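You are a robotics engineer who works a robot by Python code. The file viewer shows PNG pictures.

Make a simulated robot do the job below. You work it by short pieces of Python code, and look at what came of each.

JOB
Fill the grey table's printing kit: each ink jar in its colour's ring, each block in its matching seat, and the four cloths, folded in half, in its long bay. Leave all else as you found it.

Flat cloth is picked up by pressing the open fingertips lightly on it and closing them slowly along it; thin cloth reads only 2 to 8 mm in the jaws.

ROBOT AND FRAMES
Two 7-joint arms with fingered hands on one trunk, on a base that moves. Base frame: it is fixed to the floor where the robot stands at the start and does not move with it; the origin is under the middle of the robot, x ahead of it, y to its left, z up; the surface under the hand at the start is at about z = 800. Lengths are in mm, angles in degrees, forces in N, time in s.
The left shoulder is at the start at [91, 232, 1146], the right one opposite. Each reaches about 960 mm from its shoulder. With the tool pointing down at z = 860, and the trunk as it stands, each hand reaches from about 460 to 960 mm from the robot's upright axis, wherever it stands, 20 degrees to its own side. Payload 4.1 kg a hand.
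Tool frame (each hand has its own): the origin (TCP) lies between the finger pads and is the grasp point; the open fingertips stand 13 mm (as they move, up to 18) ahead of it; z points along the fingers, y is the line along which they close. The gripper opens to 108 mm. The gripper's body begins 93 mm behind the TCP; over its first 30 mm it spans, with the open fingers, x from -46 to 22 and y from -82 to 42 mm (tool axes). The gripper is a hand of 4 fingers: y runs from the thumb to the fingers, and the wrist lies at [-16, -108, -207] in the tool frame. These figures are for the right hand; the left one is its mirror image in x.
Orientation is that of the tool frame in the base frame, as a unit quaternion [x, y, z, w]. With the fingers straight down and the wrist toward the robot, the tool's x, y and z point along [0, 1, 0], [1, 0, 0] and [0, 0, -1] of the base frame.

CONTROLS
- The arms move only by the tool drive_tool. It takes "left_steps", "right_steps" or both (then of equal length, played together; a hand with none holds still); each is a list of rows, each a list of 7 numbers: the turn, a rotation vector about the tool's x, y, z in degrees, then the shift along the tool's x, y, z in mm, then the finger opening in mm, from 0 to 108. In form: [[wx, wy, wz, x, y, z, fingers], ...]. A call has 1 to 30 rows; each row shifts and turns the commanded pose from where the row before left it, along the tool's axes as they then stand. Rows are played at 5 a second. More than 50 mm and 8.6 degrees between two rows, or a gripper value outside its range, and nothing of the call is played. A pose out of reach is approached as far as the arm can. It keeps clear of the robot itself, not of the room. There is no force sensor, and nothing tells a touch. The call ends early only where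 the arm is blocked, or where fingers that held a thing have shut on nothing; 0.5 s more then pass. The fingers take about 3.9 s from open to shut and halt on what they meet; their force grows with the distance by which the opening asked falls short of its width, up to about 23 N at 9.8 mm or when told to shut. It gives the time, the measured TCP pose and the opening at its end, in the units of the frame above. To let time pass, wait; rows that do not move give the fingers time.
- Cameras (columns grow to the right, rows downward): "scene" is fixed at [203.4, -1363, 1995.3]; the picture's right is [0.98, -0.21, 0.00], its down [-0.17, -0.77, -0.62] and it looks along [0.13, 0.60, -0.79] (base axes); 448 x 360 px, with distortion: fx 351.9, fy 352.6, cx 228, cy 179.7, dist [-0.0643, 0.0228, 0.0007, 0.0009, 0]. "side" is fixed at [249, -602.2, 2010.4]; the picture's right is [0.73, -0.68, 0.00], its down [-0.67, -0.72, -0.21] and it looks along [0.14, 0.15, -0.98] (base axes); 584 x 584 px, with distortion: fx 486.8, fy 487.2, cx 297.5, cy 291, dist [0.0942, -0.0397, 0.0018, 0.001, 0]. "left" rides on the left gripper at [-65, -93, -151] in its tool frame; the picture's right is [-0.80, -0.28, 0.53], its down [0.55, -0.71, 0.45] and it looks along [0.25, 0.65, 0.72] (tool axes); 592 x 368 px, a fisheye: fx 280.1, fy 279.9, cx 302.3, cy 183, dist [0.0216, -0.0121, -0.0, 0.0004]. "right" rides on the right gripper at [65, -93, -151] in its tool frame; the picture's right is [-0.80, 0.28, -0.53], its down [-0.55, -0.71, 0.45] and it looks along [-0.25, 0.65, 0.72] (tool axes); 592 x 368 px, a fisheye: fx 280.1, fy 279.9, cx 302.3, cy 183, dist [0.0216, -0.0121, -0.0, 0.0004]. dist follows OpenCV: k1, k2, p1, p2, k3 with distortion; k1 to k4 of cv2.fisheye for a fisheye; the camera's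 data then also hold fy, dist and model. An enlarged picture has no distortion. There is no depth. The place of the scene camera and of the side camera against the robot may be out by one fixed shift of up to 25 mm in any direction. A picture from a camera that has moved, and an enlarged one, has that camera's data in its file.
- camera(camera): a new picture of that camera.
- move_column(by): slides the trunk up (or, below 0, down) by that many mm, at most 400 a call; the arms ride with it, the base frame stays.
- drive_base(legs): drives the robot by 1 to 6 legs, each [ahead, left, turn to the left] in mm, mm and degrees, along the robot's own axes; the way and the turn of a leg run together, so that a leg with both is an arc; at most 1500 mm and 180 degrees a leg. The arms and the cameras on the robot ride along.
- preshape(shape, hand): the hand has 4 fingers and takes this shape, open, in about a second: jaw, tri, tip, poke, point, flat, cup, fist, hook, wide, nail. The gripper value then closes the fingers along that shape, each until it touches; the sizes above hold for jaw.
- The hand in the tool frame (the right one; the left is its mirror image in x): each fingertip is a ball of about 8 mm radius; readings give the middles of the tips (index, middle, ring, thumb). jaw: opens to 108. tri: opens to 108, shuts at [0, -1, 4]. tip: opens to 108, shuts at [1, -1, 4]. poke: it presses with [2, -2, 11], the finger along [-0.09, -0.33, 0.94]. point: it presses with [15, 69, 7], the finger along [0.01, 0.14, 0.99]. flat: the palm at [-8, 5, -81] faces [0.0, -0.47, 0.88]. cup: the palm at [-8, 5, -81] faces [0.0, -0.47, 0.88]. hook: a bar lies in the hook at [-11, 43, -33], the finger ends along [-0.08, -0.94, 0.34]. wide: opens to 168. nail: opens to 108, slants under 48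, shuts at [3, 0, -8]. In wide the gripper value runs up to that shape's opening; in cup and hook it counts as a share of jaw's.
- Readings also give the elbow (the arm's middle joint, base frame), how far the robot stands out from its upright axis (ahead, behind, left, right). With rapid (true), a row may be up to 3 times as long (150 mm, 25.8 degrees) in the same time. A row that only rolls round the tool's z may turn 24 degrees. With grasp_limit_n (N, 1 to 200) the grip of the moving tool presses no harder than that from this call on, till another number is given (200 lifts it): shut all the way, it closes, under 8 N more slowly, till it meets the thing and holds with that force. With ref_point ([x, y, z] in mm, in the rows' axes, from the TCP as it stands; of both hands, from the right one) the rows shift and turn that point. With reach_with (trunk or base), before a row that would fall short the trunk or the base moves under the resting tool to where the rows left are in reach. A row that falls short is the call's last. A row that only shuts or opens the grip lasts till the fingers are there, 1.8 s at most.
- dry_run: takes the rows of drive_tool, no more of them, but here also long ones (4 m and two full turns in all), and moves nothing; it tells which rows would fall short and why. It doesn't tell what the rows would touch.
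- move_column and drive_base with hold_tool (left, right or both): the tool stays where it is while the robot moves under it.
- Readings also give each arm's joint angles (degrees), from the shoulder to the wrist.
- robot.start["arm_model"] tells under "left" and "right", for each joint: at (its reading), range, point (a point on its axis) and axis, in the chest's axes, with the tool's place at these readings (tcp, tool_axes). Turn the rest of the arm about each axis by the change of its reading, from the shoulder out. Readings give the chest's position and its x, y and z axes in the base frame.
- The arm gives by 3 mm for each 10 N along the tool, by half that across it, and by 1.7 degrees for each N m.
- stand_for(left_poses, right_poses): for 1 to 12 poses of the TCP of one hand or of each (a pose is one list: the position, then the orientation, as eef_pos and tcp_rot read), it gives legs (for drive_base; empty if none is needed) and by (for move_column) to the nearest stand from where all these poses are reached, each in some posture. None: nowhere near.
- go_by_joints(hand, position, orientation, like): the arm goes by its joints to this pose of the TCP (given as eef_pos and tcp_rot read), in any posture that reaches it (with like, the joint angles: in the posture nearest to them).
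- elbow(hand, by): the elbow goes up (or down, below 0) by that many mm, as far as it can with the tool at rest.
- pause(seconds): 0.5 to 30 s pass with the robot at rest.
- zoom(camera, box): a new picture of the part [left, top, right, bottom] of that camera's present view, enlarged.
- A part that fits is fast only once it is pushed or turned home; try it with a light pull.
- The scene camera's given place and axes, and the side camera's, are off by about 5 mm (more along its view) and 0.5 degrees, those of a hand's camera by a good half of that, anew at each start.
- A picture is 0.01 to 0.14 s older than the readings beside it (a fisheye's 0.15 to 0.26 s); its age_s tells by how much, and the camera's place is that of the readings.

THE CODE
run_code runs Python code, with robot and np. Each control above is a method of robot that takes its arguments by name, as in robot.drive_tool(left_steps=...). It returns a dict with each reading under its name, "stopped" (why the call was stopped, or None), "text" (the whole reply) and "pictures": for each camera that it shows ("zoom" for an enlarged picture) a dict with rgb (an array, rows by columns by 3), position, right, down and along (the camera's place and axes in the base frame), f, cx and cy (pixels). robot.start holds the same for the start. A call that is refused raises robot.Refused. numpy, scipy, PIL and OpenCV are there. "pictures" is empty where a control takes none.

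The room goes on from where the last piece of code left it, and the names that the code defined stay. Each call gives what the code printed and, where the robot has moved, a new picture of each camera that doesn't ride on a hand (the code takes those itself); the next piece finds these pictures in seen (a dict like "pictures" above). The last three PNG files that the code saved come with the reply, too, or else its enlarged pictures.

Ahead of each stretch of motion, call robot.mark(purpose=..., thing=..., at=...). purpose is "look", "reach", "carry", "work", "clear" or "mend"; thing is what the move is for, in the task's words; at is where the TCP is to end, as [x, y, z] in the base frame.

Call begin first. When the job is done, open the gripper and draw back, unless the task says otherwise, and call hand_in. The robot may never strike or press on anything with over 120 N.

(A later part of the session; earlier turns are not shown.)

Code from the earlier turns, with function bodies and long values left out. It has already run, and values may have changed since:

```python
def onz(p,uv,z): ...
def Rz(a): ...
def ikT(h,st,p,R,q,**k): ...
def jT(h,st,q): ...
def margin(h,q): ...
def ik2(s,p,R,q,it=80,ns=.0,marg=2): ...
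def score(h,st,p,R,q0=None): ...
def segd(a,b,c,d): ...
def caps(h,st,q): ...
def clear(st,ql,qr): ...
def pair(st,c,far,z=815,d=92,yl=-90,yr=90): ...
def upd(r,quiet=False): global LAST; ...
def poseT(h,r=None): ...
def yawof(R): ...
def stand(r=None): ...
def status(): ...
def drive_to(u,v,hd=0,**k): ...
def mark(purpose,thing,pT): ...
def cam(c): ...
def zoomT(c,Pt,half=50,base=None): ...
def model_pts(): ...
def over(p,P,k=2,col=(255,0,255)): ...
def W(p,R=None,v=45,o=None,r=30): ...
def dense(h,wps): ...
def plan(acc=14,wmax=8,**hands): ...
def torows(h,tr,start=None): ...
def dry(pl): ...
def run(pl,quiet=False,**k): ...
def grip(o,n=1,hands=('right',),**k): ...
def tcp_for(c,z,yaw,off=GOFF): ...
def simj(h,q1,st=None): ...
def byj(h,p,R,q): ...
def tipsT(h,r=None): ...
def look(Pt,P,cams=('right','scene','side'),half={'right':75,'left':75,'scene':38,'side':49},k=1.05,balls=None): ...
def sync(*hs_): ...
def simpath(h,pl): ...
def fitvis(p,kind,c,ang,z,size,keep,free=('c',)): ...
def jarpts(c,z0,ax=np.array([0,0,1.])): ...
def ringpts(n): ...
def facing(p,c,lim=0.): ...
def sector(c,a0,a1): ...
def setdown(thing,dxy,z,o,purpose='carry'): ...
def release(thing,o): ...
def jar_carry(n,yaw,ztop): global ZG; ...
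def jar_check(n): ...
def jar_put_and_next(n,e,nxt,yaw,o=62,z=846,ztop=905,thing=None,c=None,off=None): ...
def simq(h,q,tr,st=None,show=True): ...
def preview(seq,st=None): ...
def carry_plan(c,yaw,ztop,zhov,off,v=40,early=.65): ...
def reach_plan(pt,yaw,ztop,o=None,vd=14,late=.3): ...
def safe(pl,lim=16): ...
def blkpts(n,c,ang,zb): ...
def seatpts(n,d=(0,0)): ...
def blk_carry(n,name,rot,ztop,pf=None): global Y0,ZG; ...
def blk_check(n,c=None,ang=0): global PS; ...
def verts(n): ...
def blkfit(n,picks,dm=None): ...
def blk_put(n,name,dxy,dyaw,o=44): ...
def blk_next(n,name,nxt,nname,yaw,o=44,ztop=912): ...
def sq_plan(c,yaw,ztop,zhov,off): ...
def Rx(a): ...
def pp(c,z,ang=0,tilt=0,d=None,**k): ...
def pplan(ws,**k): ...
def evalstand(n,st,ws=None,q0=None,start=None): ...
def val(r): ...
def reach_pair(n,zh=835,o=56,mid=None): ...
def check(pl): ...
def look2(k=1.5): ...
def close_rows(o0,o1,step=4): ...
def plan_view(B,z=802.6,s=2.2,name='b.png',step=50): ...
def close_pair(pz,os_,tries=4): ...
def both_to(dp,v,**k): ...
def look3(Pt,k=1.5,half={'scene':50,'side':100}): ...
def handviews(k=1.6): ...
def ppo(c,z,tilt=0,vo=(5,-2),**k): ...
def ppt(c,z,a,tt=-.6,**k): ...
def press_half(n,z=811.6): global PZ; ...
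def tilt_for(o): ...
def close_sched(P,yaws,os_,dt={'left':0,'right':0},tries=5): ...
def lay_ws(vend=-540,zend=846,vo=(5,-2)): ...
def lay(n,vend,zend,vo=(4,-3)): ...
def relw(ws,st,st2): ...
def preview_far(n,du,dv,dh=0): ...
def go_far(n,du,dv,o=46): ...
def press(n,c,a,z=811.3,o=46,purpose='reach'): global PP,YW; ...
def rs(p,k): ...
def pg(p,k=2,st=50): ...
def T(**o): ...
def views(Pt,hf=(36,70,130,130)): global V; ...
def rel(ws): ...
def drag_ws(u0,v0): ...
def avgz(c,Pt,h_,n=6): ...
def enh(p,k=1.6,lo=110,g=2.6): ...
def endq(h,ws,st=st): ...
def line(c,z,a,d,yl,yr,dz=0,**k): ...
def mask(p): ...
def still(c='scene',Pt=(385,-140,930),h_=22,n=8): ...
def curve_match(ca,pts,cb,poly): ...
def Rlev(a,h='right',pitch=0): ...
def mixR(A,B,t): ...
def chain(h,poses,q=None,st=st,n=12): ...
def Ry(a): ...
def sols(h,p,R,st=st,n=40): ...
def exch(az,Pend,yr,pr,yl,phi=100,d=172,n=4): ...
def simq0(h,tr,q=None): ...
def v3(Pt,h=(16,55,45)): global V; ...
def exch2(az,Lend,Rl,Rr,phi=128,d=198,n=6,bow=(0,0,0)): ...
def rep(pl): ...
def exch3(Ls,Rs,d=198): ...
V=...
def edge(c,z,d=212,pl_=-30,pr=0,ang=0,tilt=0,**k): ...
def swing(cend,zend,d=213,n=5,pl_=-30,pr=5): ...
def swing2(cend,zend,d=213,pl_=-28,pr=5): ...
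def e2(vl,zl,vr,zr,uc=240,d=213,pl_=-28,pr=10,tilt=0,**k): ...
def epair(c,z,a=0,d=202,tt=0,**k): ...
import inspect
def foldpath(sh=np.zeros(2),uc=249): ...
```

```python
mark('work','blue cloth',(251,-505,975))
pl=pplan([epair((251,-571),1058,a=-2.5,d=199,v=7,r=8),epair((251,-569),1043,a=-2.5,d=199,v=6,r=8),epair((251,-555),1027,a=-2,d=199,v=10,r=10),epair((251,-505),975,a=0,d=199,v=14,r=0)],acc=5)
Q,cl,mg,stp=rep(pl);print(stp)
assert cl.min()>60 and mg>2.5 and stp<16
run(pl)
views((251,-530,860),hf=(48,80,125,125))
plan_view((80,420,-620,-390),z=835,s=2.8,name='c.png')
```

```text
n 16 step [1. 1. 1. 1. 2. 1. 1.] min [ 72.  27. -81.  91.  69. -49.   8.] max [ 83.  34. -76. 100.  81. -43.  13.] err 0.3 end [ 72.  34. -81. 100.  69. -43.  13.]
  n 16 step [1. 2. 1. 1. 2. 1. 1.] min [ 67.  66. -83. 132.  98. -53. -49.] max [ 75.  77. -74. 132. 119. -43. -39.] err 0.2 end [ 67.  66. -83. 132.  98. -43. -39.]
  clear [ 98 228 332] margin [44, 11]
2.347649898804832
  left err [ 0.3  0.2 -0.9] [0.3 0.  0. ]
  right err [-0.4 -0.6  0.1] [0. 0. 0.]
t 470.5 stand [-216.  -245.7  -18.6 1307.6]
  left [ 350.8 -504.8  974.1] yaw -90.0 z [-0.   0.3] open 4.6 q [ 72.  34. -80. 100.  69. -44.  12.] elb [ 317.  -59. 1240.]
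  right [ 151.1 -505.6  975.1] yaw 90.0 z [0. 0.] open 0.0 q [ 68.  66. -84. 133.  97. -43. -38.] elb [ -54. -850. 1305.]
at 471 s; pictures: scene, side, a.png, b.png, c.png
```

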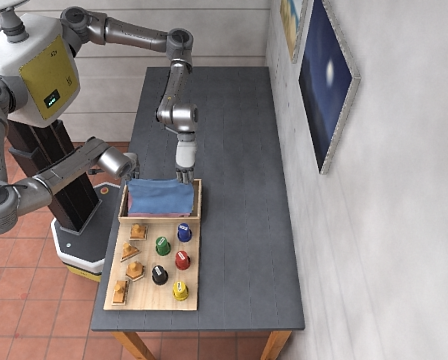

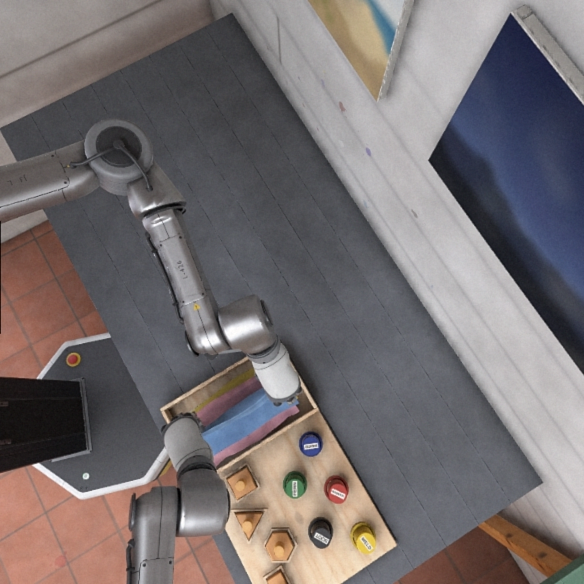

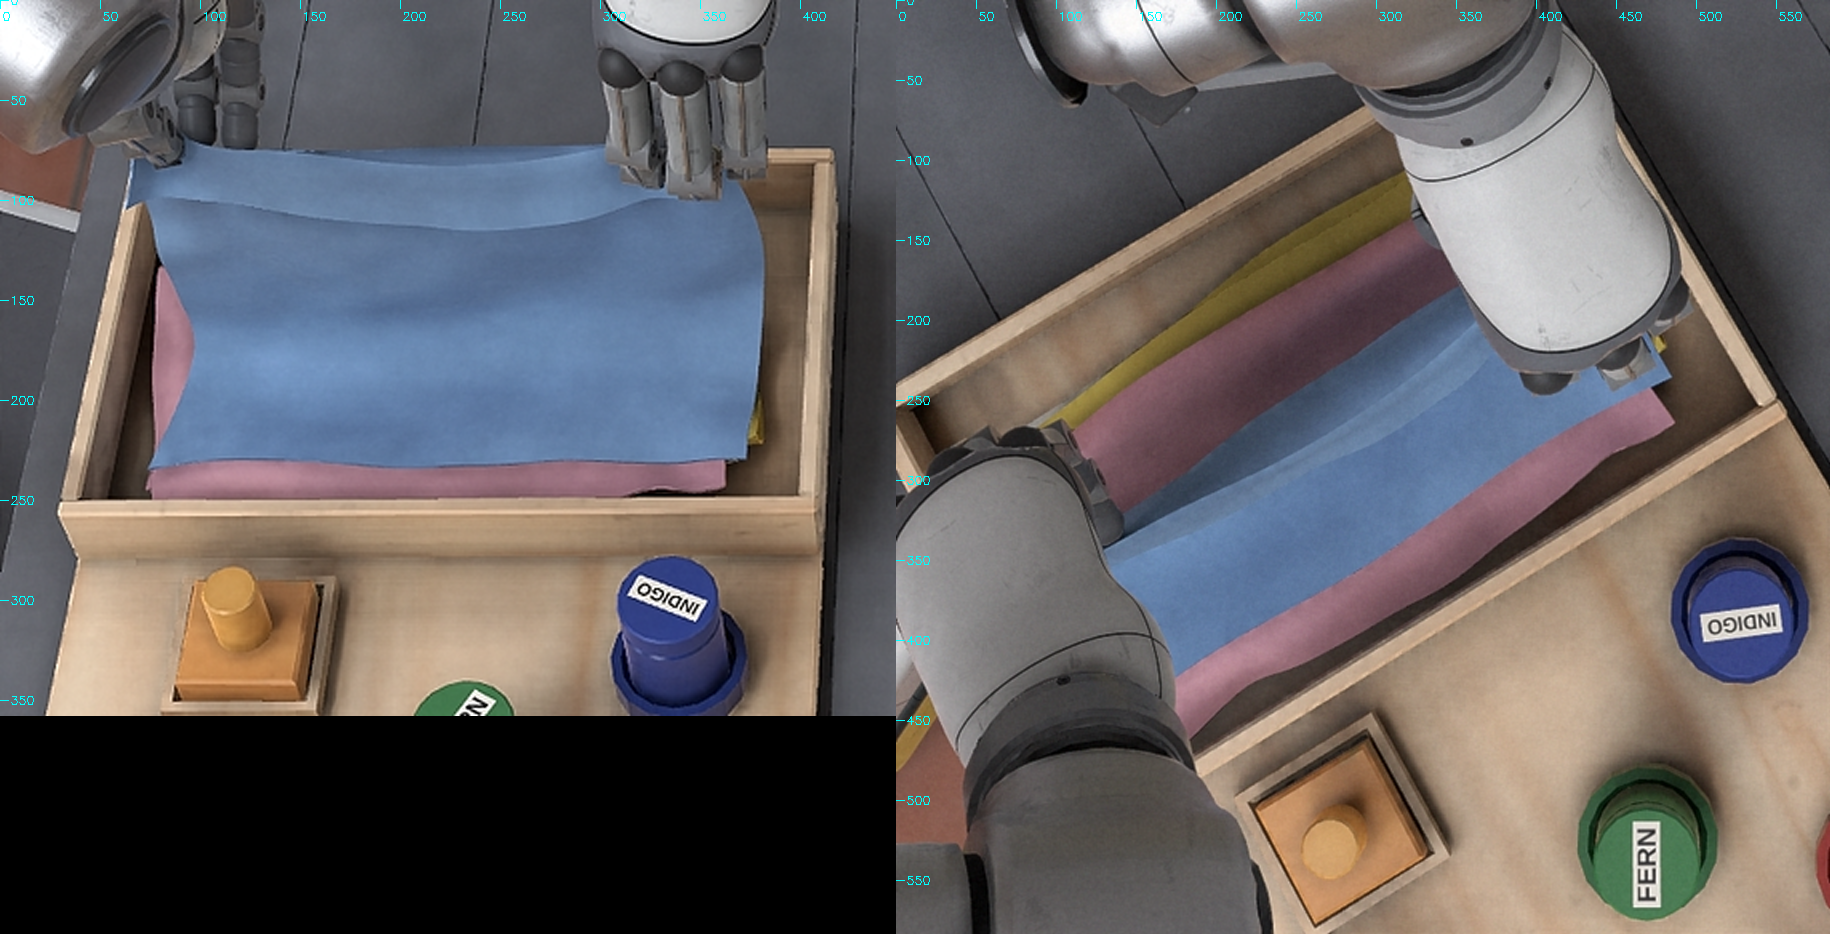

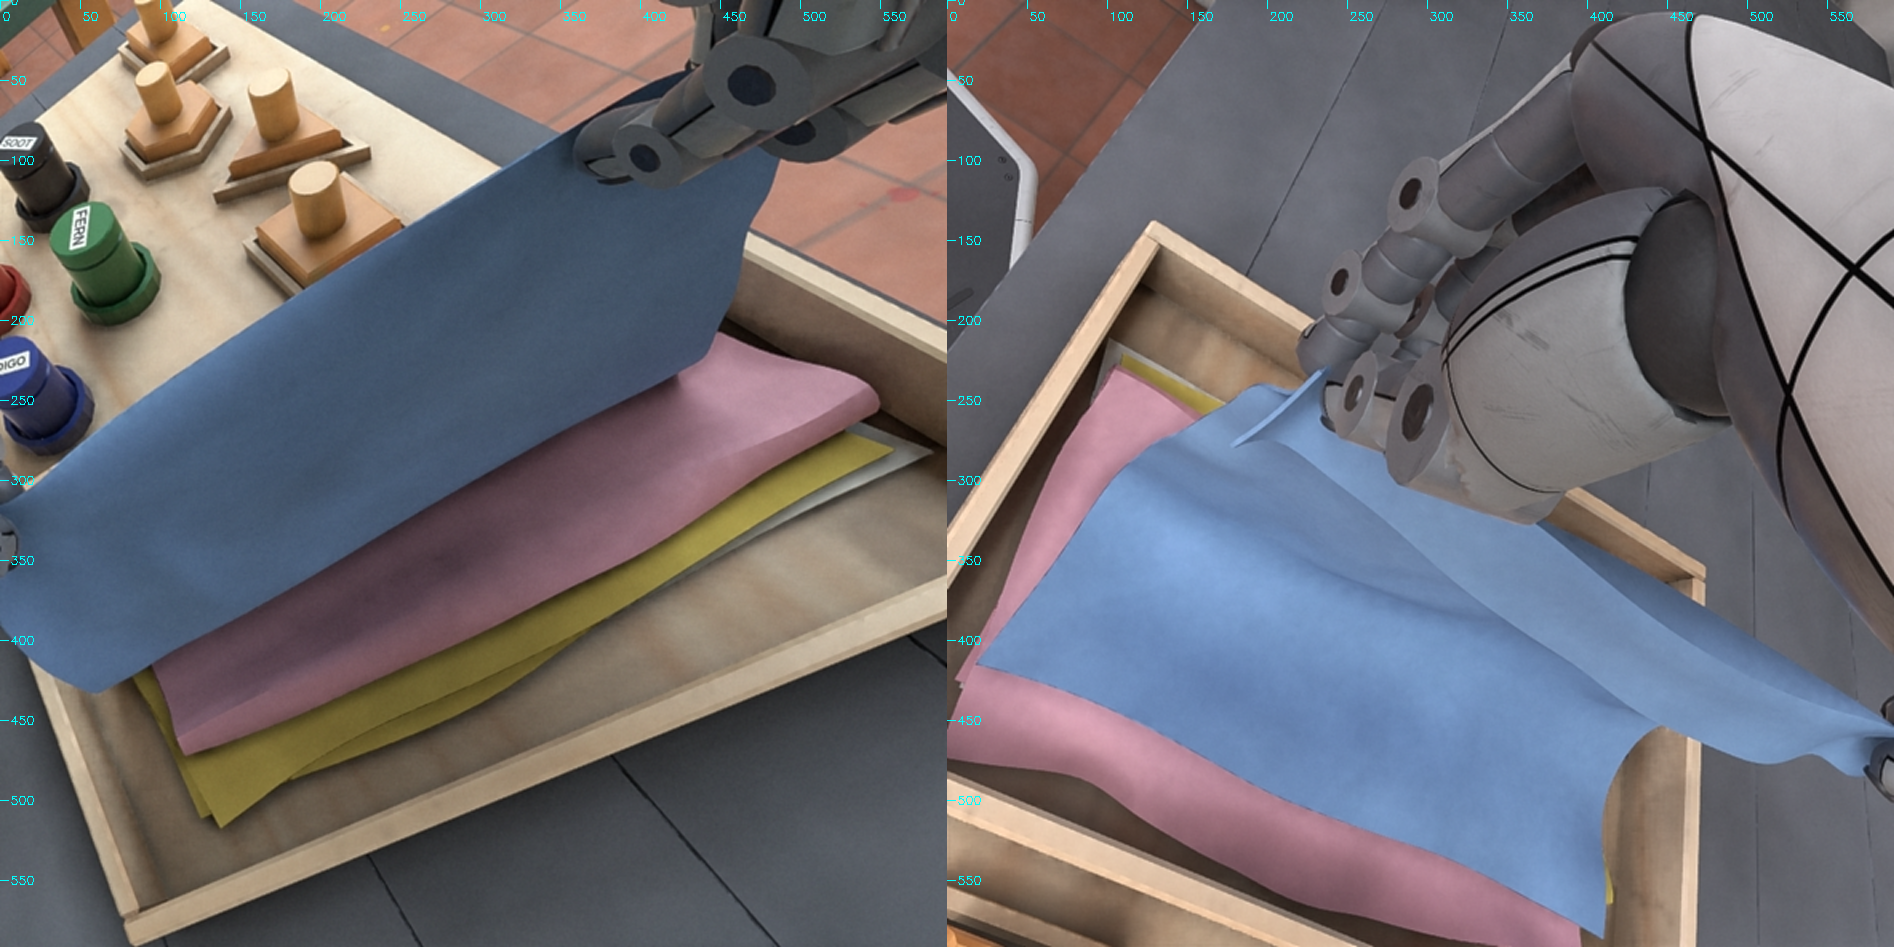

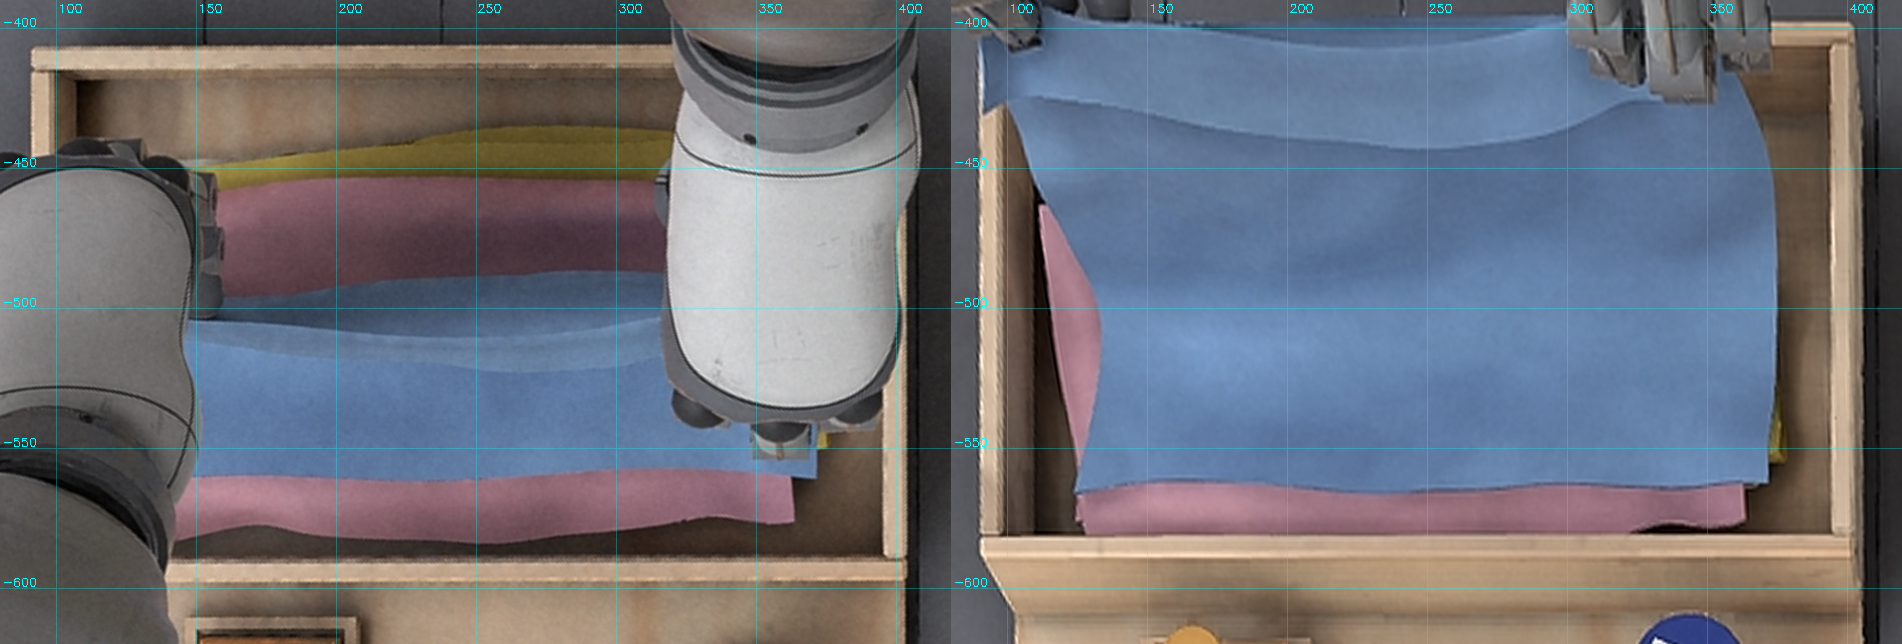

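```python
mark('work','blue cloth',(251,-503,862))
pl=pplan([epair((251,-466),934,d=199,v=14,r=12),epair((251,-464),912,d=199,v=12,r=12),epair((251,-482),880,d=199,v=12,r=12),epair((251,-503),862,d=199,v=9,r=0)],acc=5)
Q,cl,mg,stp=rep(pl);print(stp)
assert cl.min()>60 and mg>2.5 and stp<16
run(pl)
views((251,-510,850),hf=(48,80,125,125))
plan_view((80,420,-620,-390),z=840,s=2.8,name='c.png')
```

```text
n 14 step [1. 1. 0. 2. 1. 1. 0.] min [ 63.  28. -85.  89.  63. -44.   8.] max [ 72.  37. -80. 102.  69. -36.  13.] err 0.2 end [ 63.  28. -85.  89.  63. -36.   8.]
  n 14 step [1. 2. 1. 1. 3. 1. 2.] min [ 59.  57. -91. 122.  83. -43. -43.] max [ 68.  66. -84. 133.  97. -37. -31.] err 0.2 end [ 59.  58. -91. 122.  88. -37. -43.]
  clear [ 98 204 335] margin [42, 11]
2.8282939629325057
  left err [ 0.3 -0.9 -0.5] [0.3 0.1 0. ]
  right err [ 0.4 -0.9  0.1] [ 0.1  0.  -0.1]
t 474.4 stand [-216.  -245.7  -18.6 1310. ]
  left [ 350.8 -503.9  861.5] yaw -90.0 z [-0.1  0.3] open 4.3 q [ 64.  28. -84.  89.  63. -36.   8.] elb [ 295.  -74. 1174.]
  right [ 151.9 -503.9  862.1] yaw 89.9 z [-0.   0.1] open 0.0 q [ 58.  58. -90. 122.  87. -38. -43.] elb [ -42. -833. 1232.]
at 475 s; pictures: scene, side, a.png, b.png, c.png
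```

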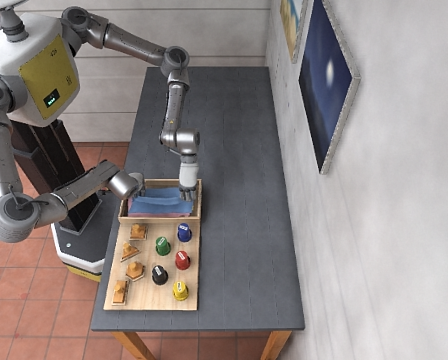

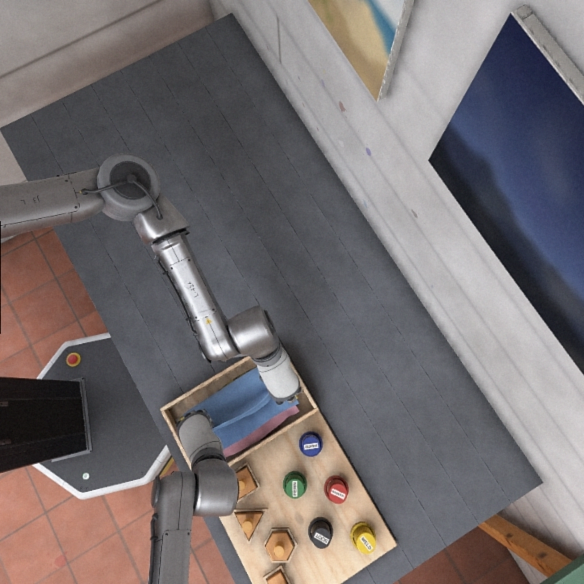

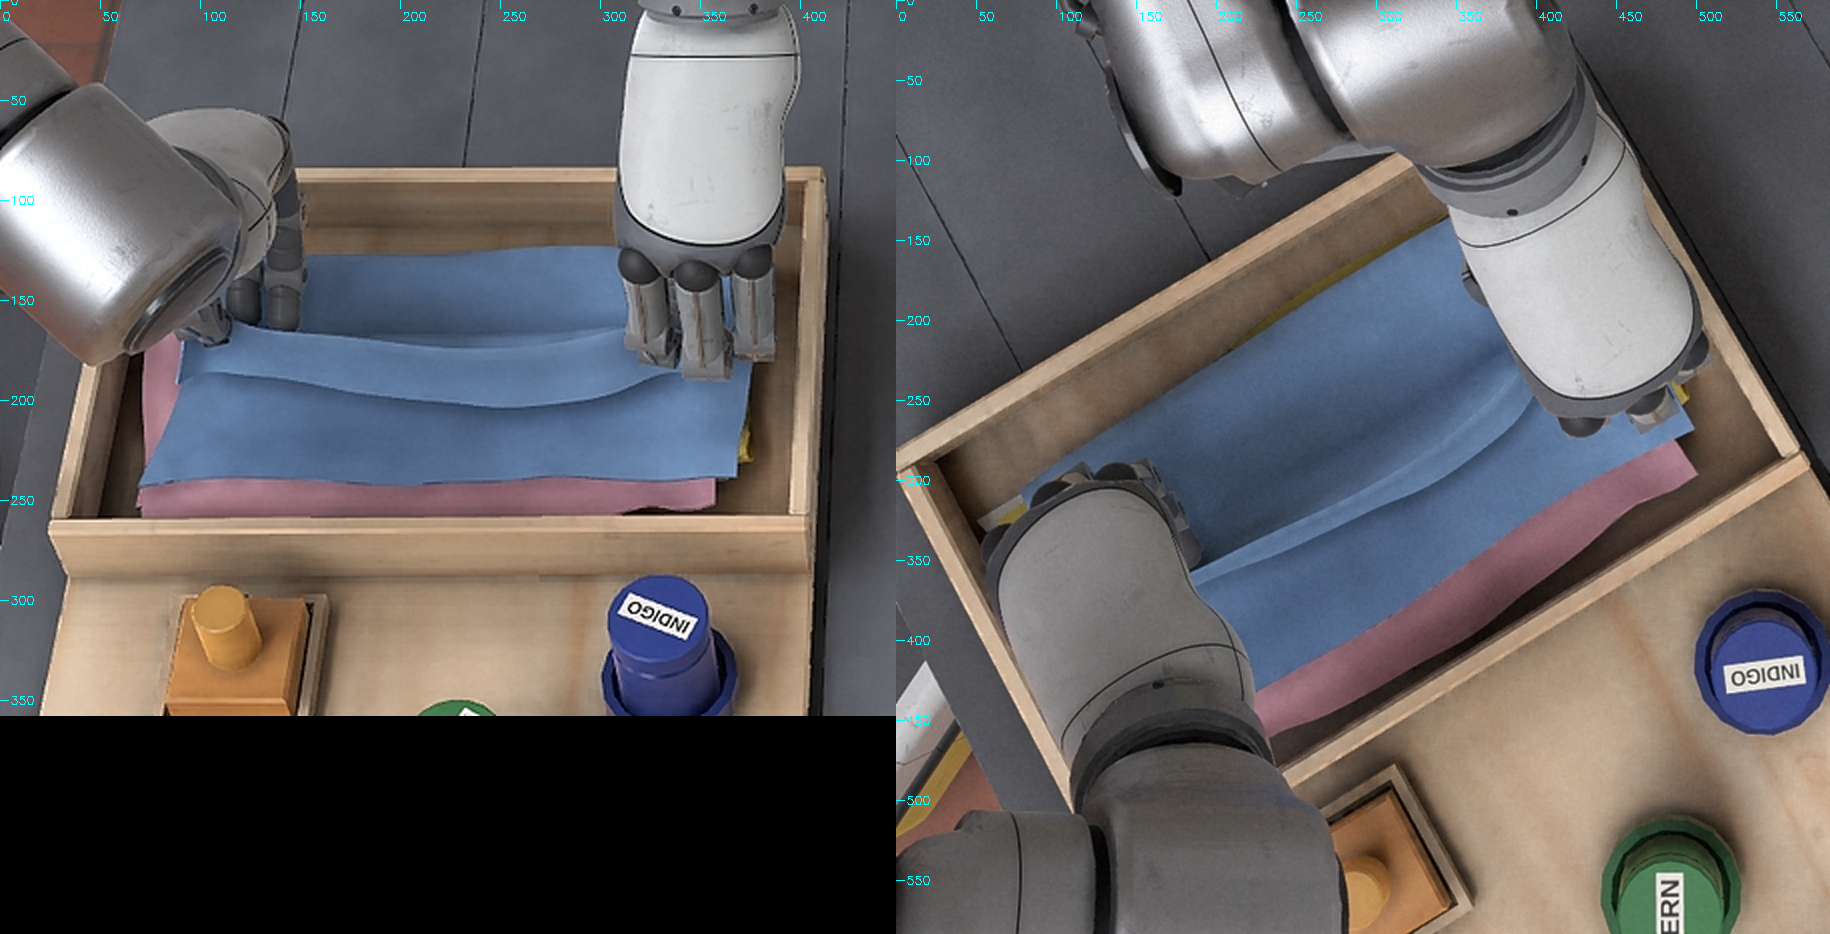

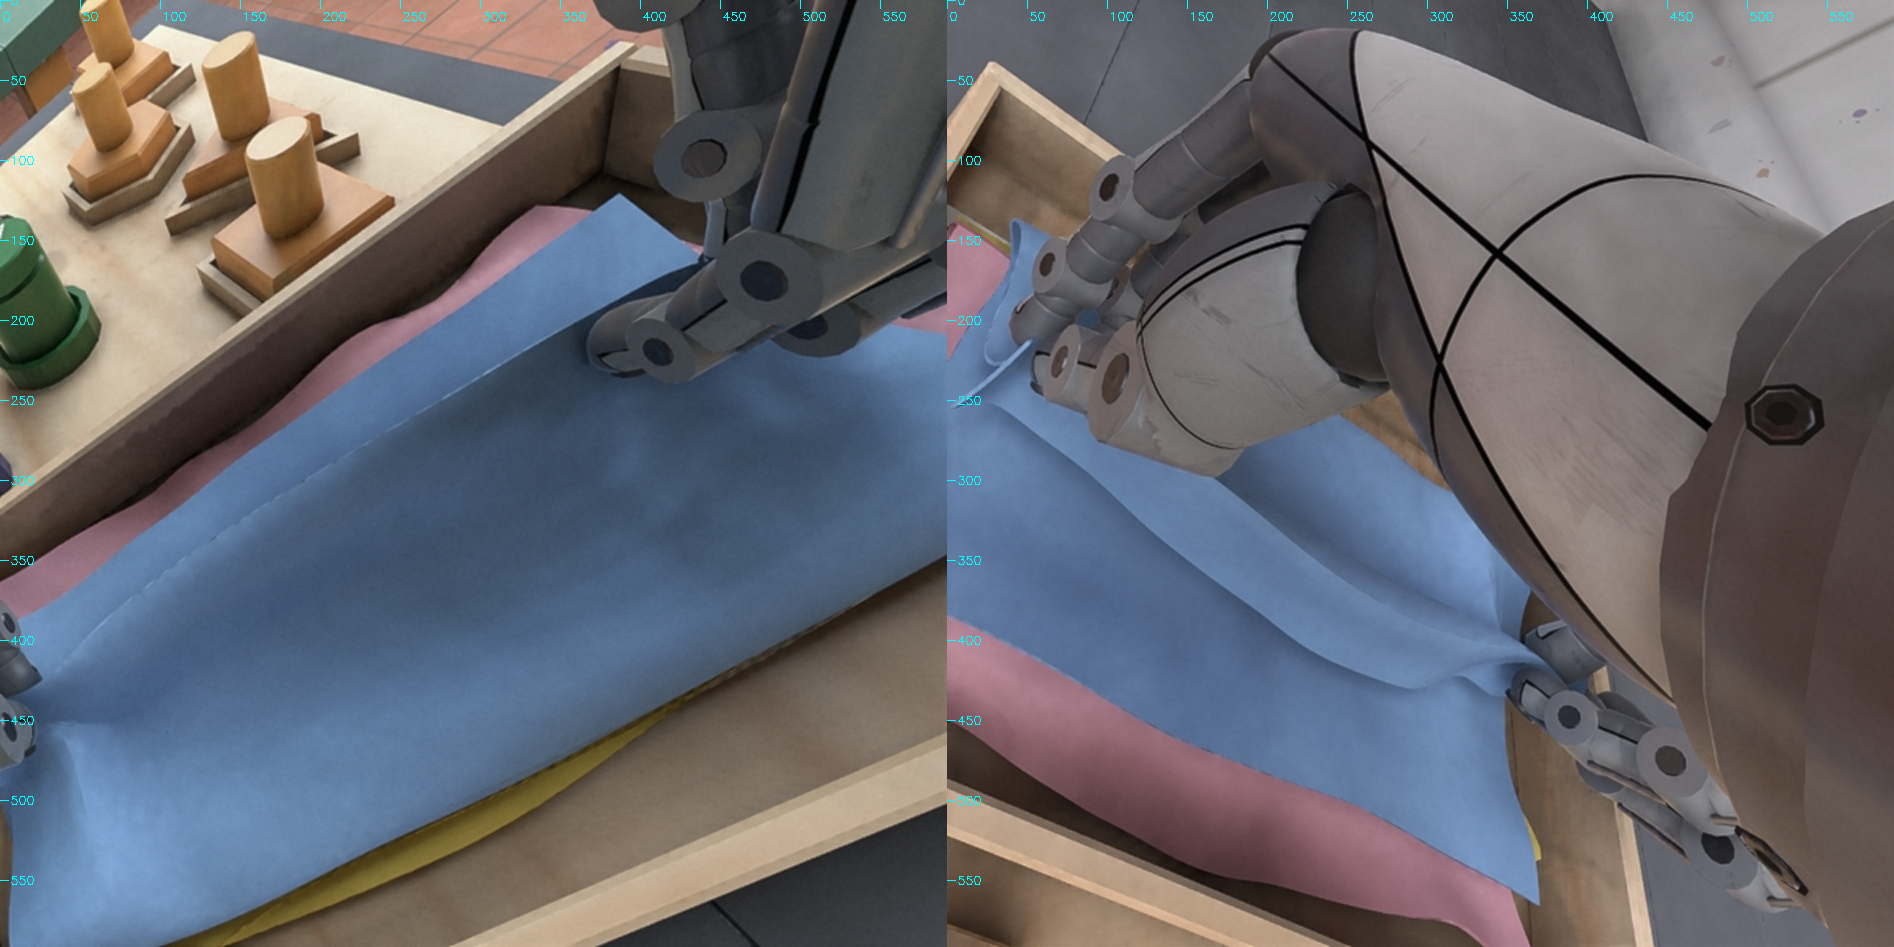

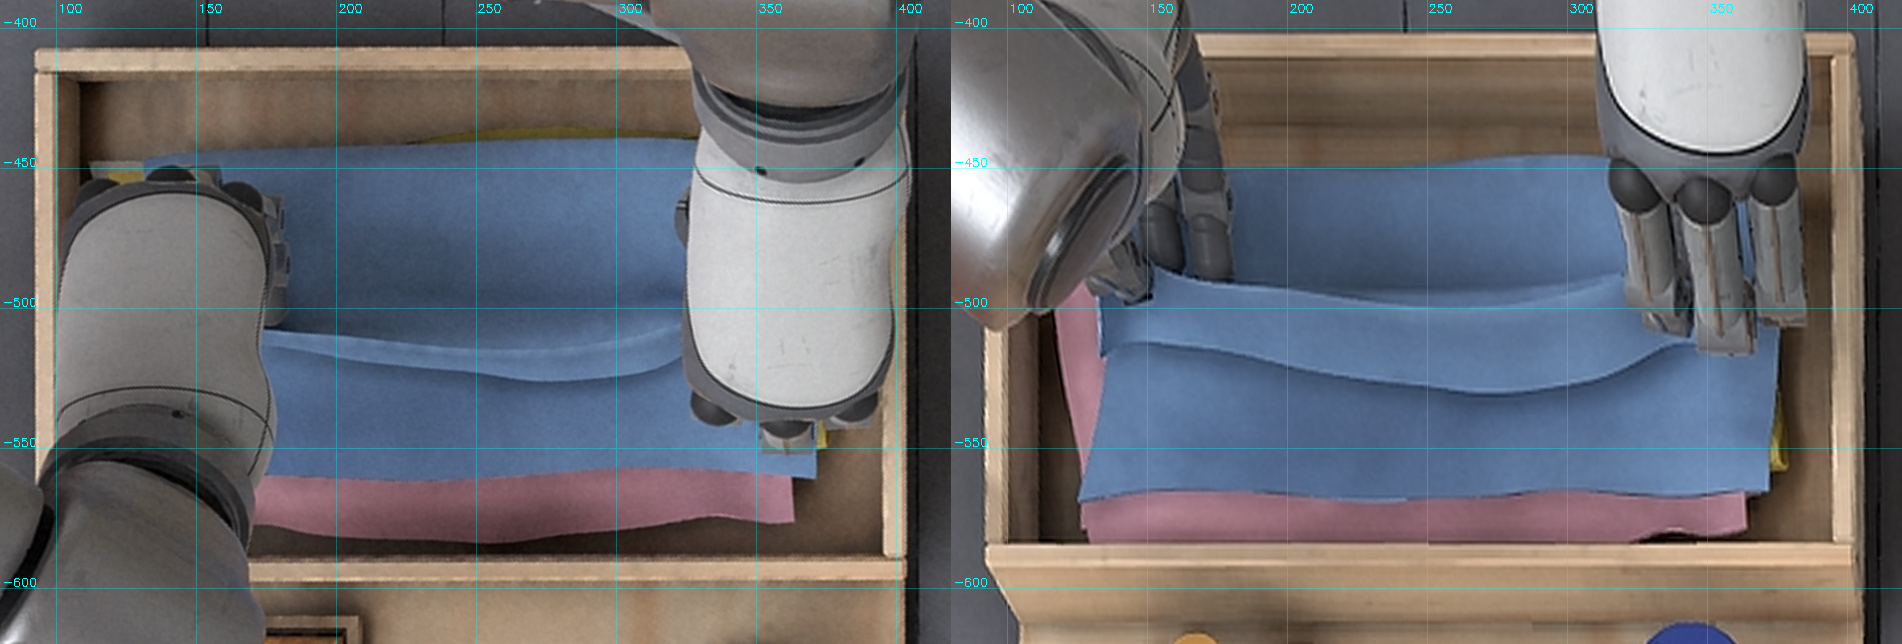

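```python
pl=pplan([epair((251,-500),867,d=199,tilt=-15,v=30,r=0)])
Q,cl,mg,stp=rep(pl);print(stp)
assert cl.min()>60 and mg>2.5 and stp<16
for h in pl: pl[h].append(pl[h][-1][:2]+(26,))
run(pl)
views((251,-510,850),hf=(48,80,125,125))
plan_view((80,420,-620,-390),z=838,s=2.8,name='c.png')
```

```text
n 5 step [3. 1. 1. 1. 2. 4. 1.] min [ 55.  28. -84.  89.  58. -36.   5.] max [ 64.  33. -81.  92.  63. -22.   8.] err 0.1 end [ 55.  33. -81.  92.  58. -22.   5.]
  n 5 step [1. 2. 1. 1. 6. 4. 7.] min [ 58.  53. -94. 122.  67. -49. -43.] max [ 62.  58. -90. 126.  87. -38. -21.] err 0.3 end [ 62.  53. -94. 126.  67. -49. -21.]
  clear [ 98 204 335] margin [51, 18]
7.171630785738536
  left err [ 0.2 -0.5 -0.6] [ 0.3 -0.   0. ]
  right err [ 0.4 -0.3  0.1] [ 0.2  0.1 -0.1]
t 477.1 stand [-216.  -245.7  -18.6 1310. ]
  left [ 350.7 -500.5  866.4] yaw -90.0 z [  0.  -14.5] open 27.3 q [ 55.  33. -80.  93.  58. -23.   4.] elb [ 279.  -24. 1140.]
  right [ 151.9 -500.3  867.1] yaw 89.9 z [ -0.1 -14.6] open 26.7 q [ 62.  53. -93. 127.  67. -50. -21.] elb [ -11. -814. 1230.]
at 477 s; pictures: scene, side, a.png, b.png, c.png
```

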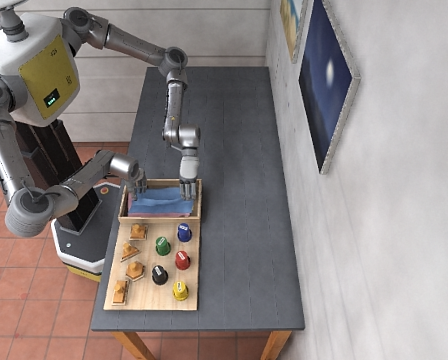

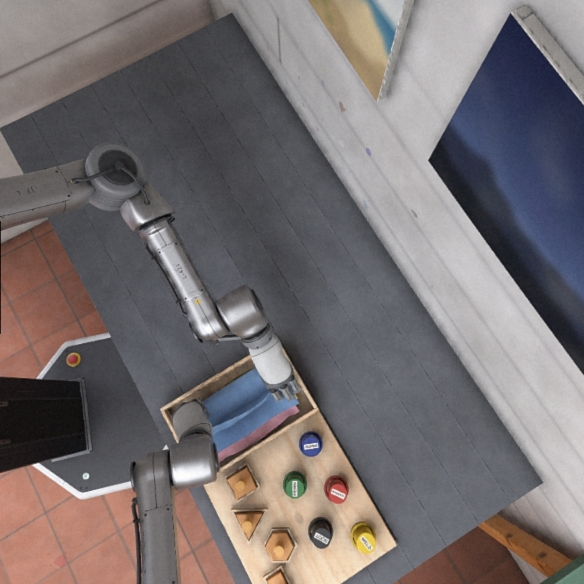

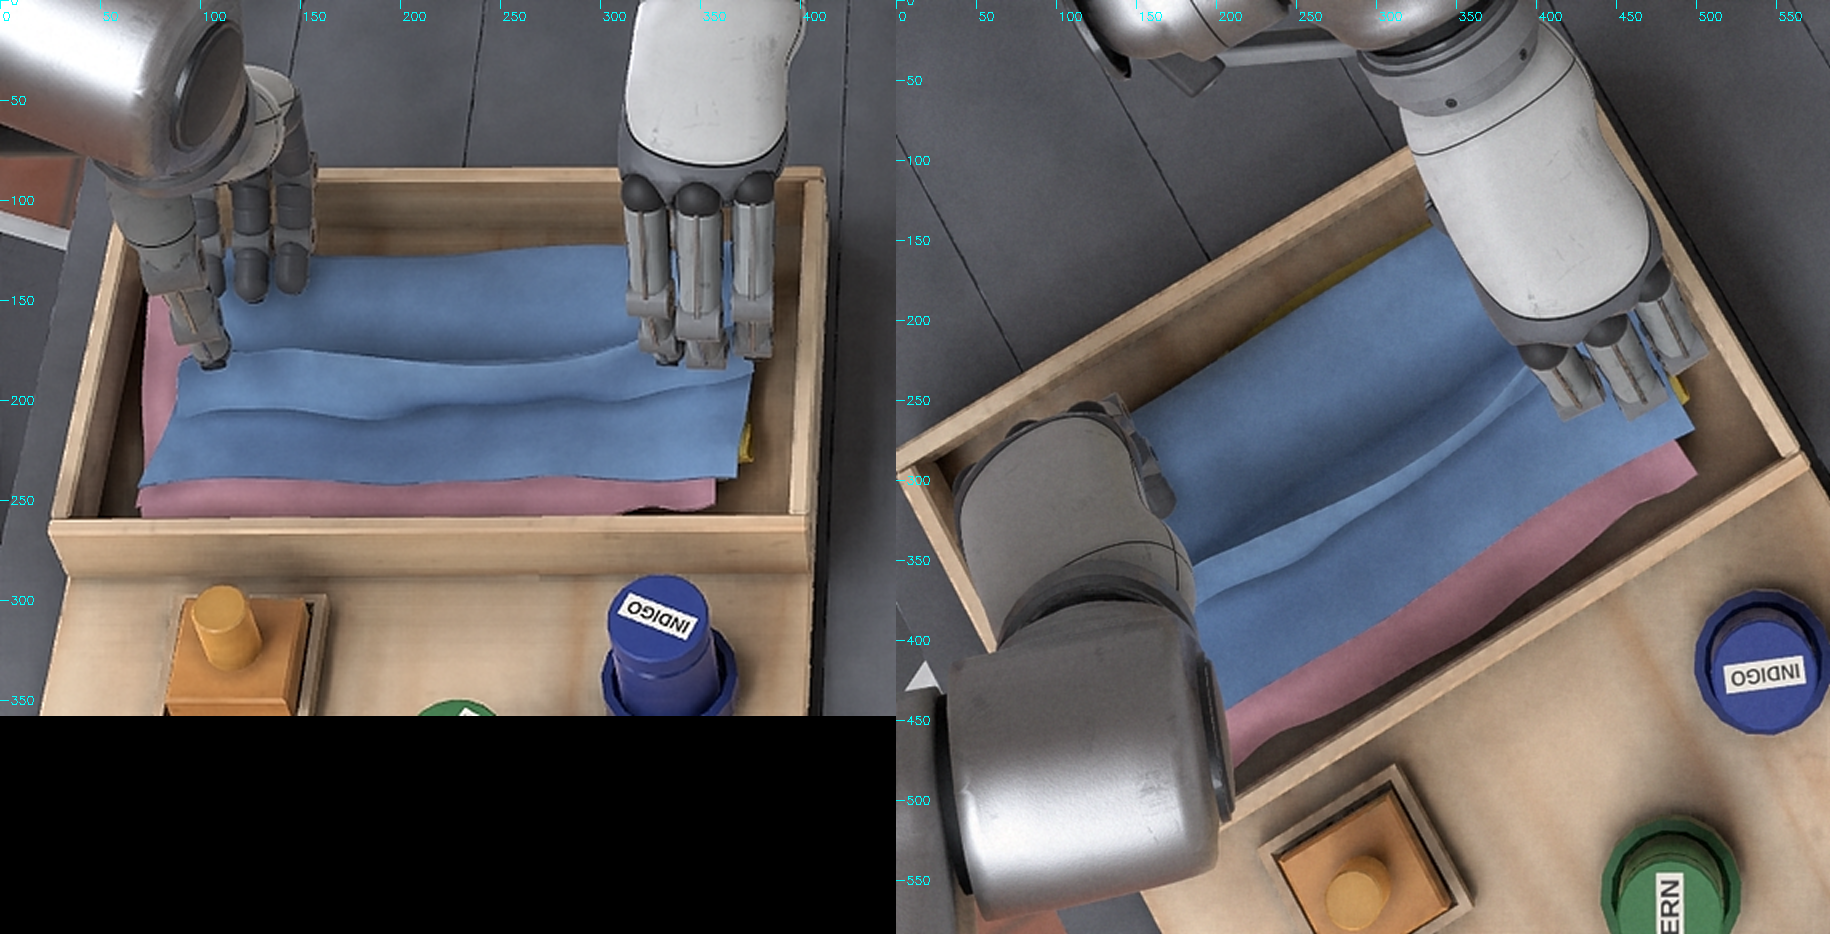

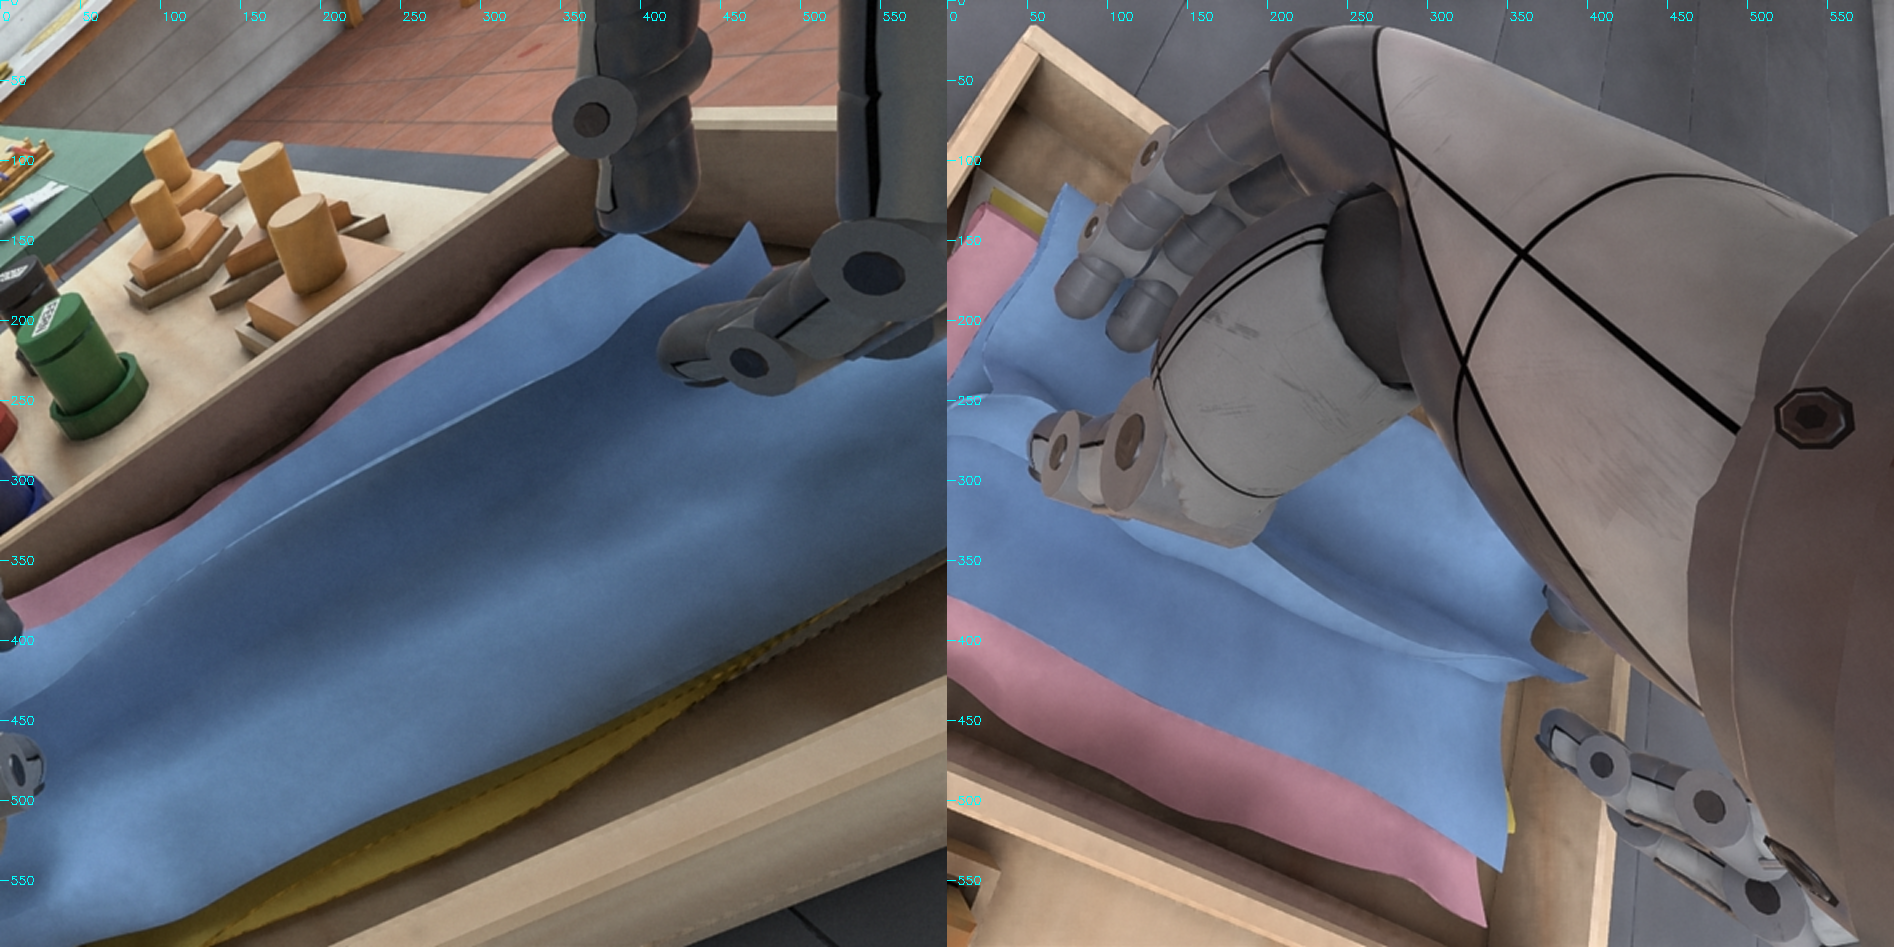

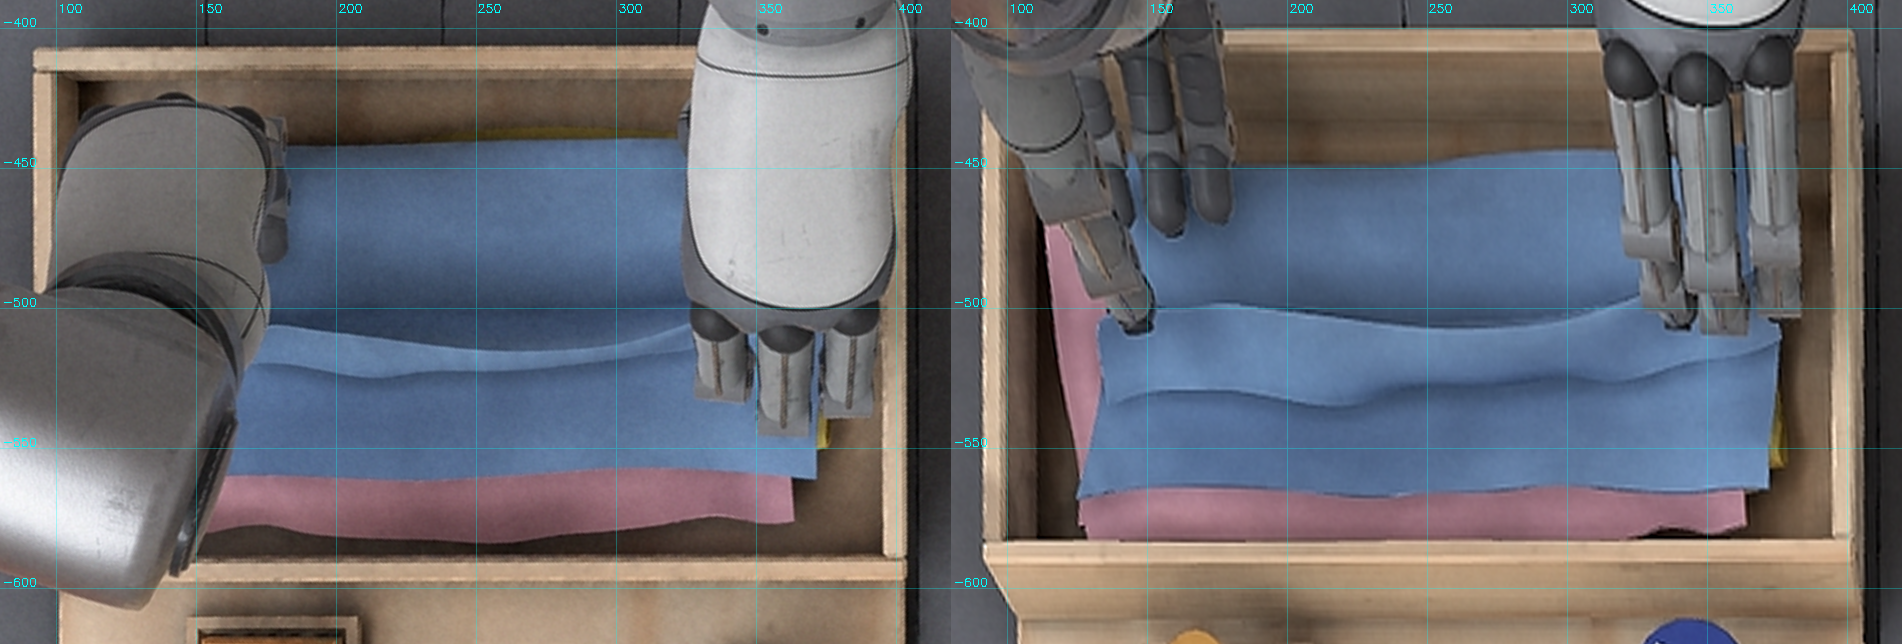

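```python
views((251,-510,850),hf=(48,80,150,150))
plan_view((80,420,-620,-390),z=838,s=2.8,name='c.png');status()
```

```text
t 477.1 stand [-216.  -245.7  -18.6 1310. ]
  left [ 350.7 -500.5  866.4] yaw -90.0 z [  0.  -14.5] open 27.3 q [ 55.  33. -80.  93.  58. -23.   4.] elb [ 279.  -24. 1140.]
  right [ 151.9 -500.3  867.1] yaw 89.9 z [ -0.1 -14.6] open 26.7 q [ 62.  53. -93. 127.  67. -50. -21.] elb [ -11. -814. 1230.]
at 477 s; pictures: a.png, b.png, c.png
```

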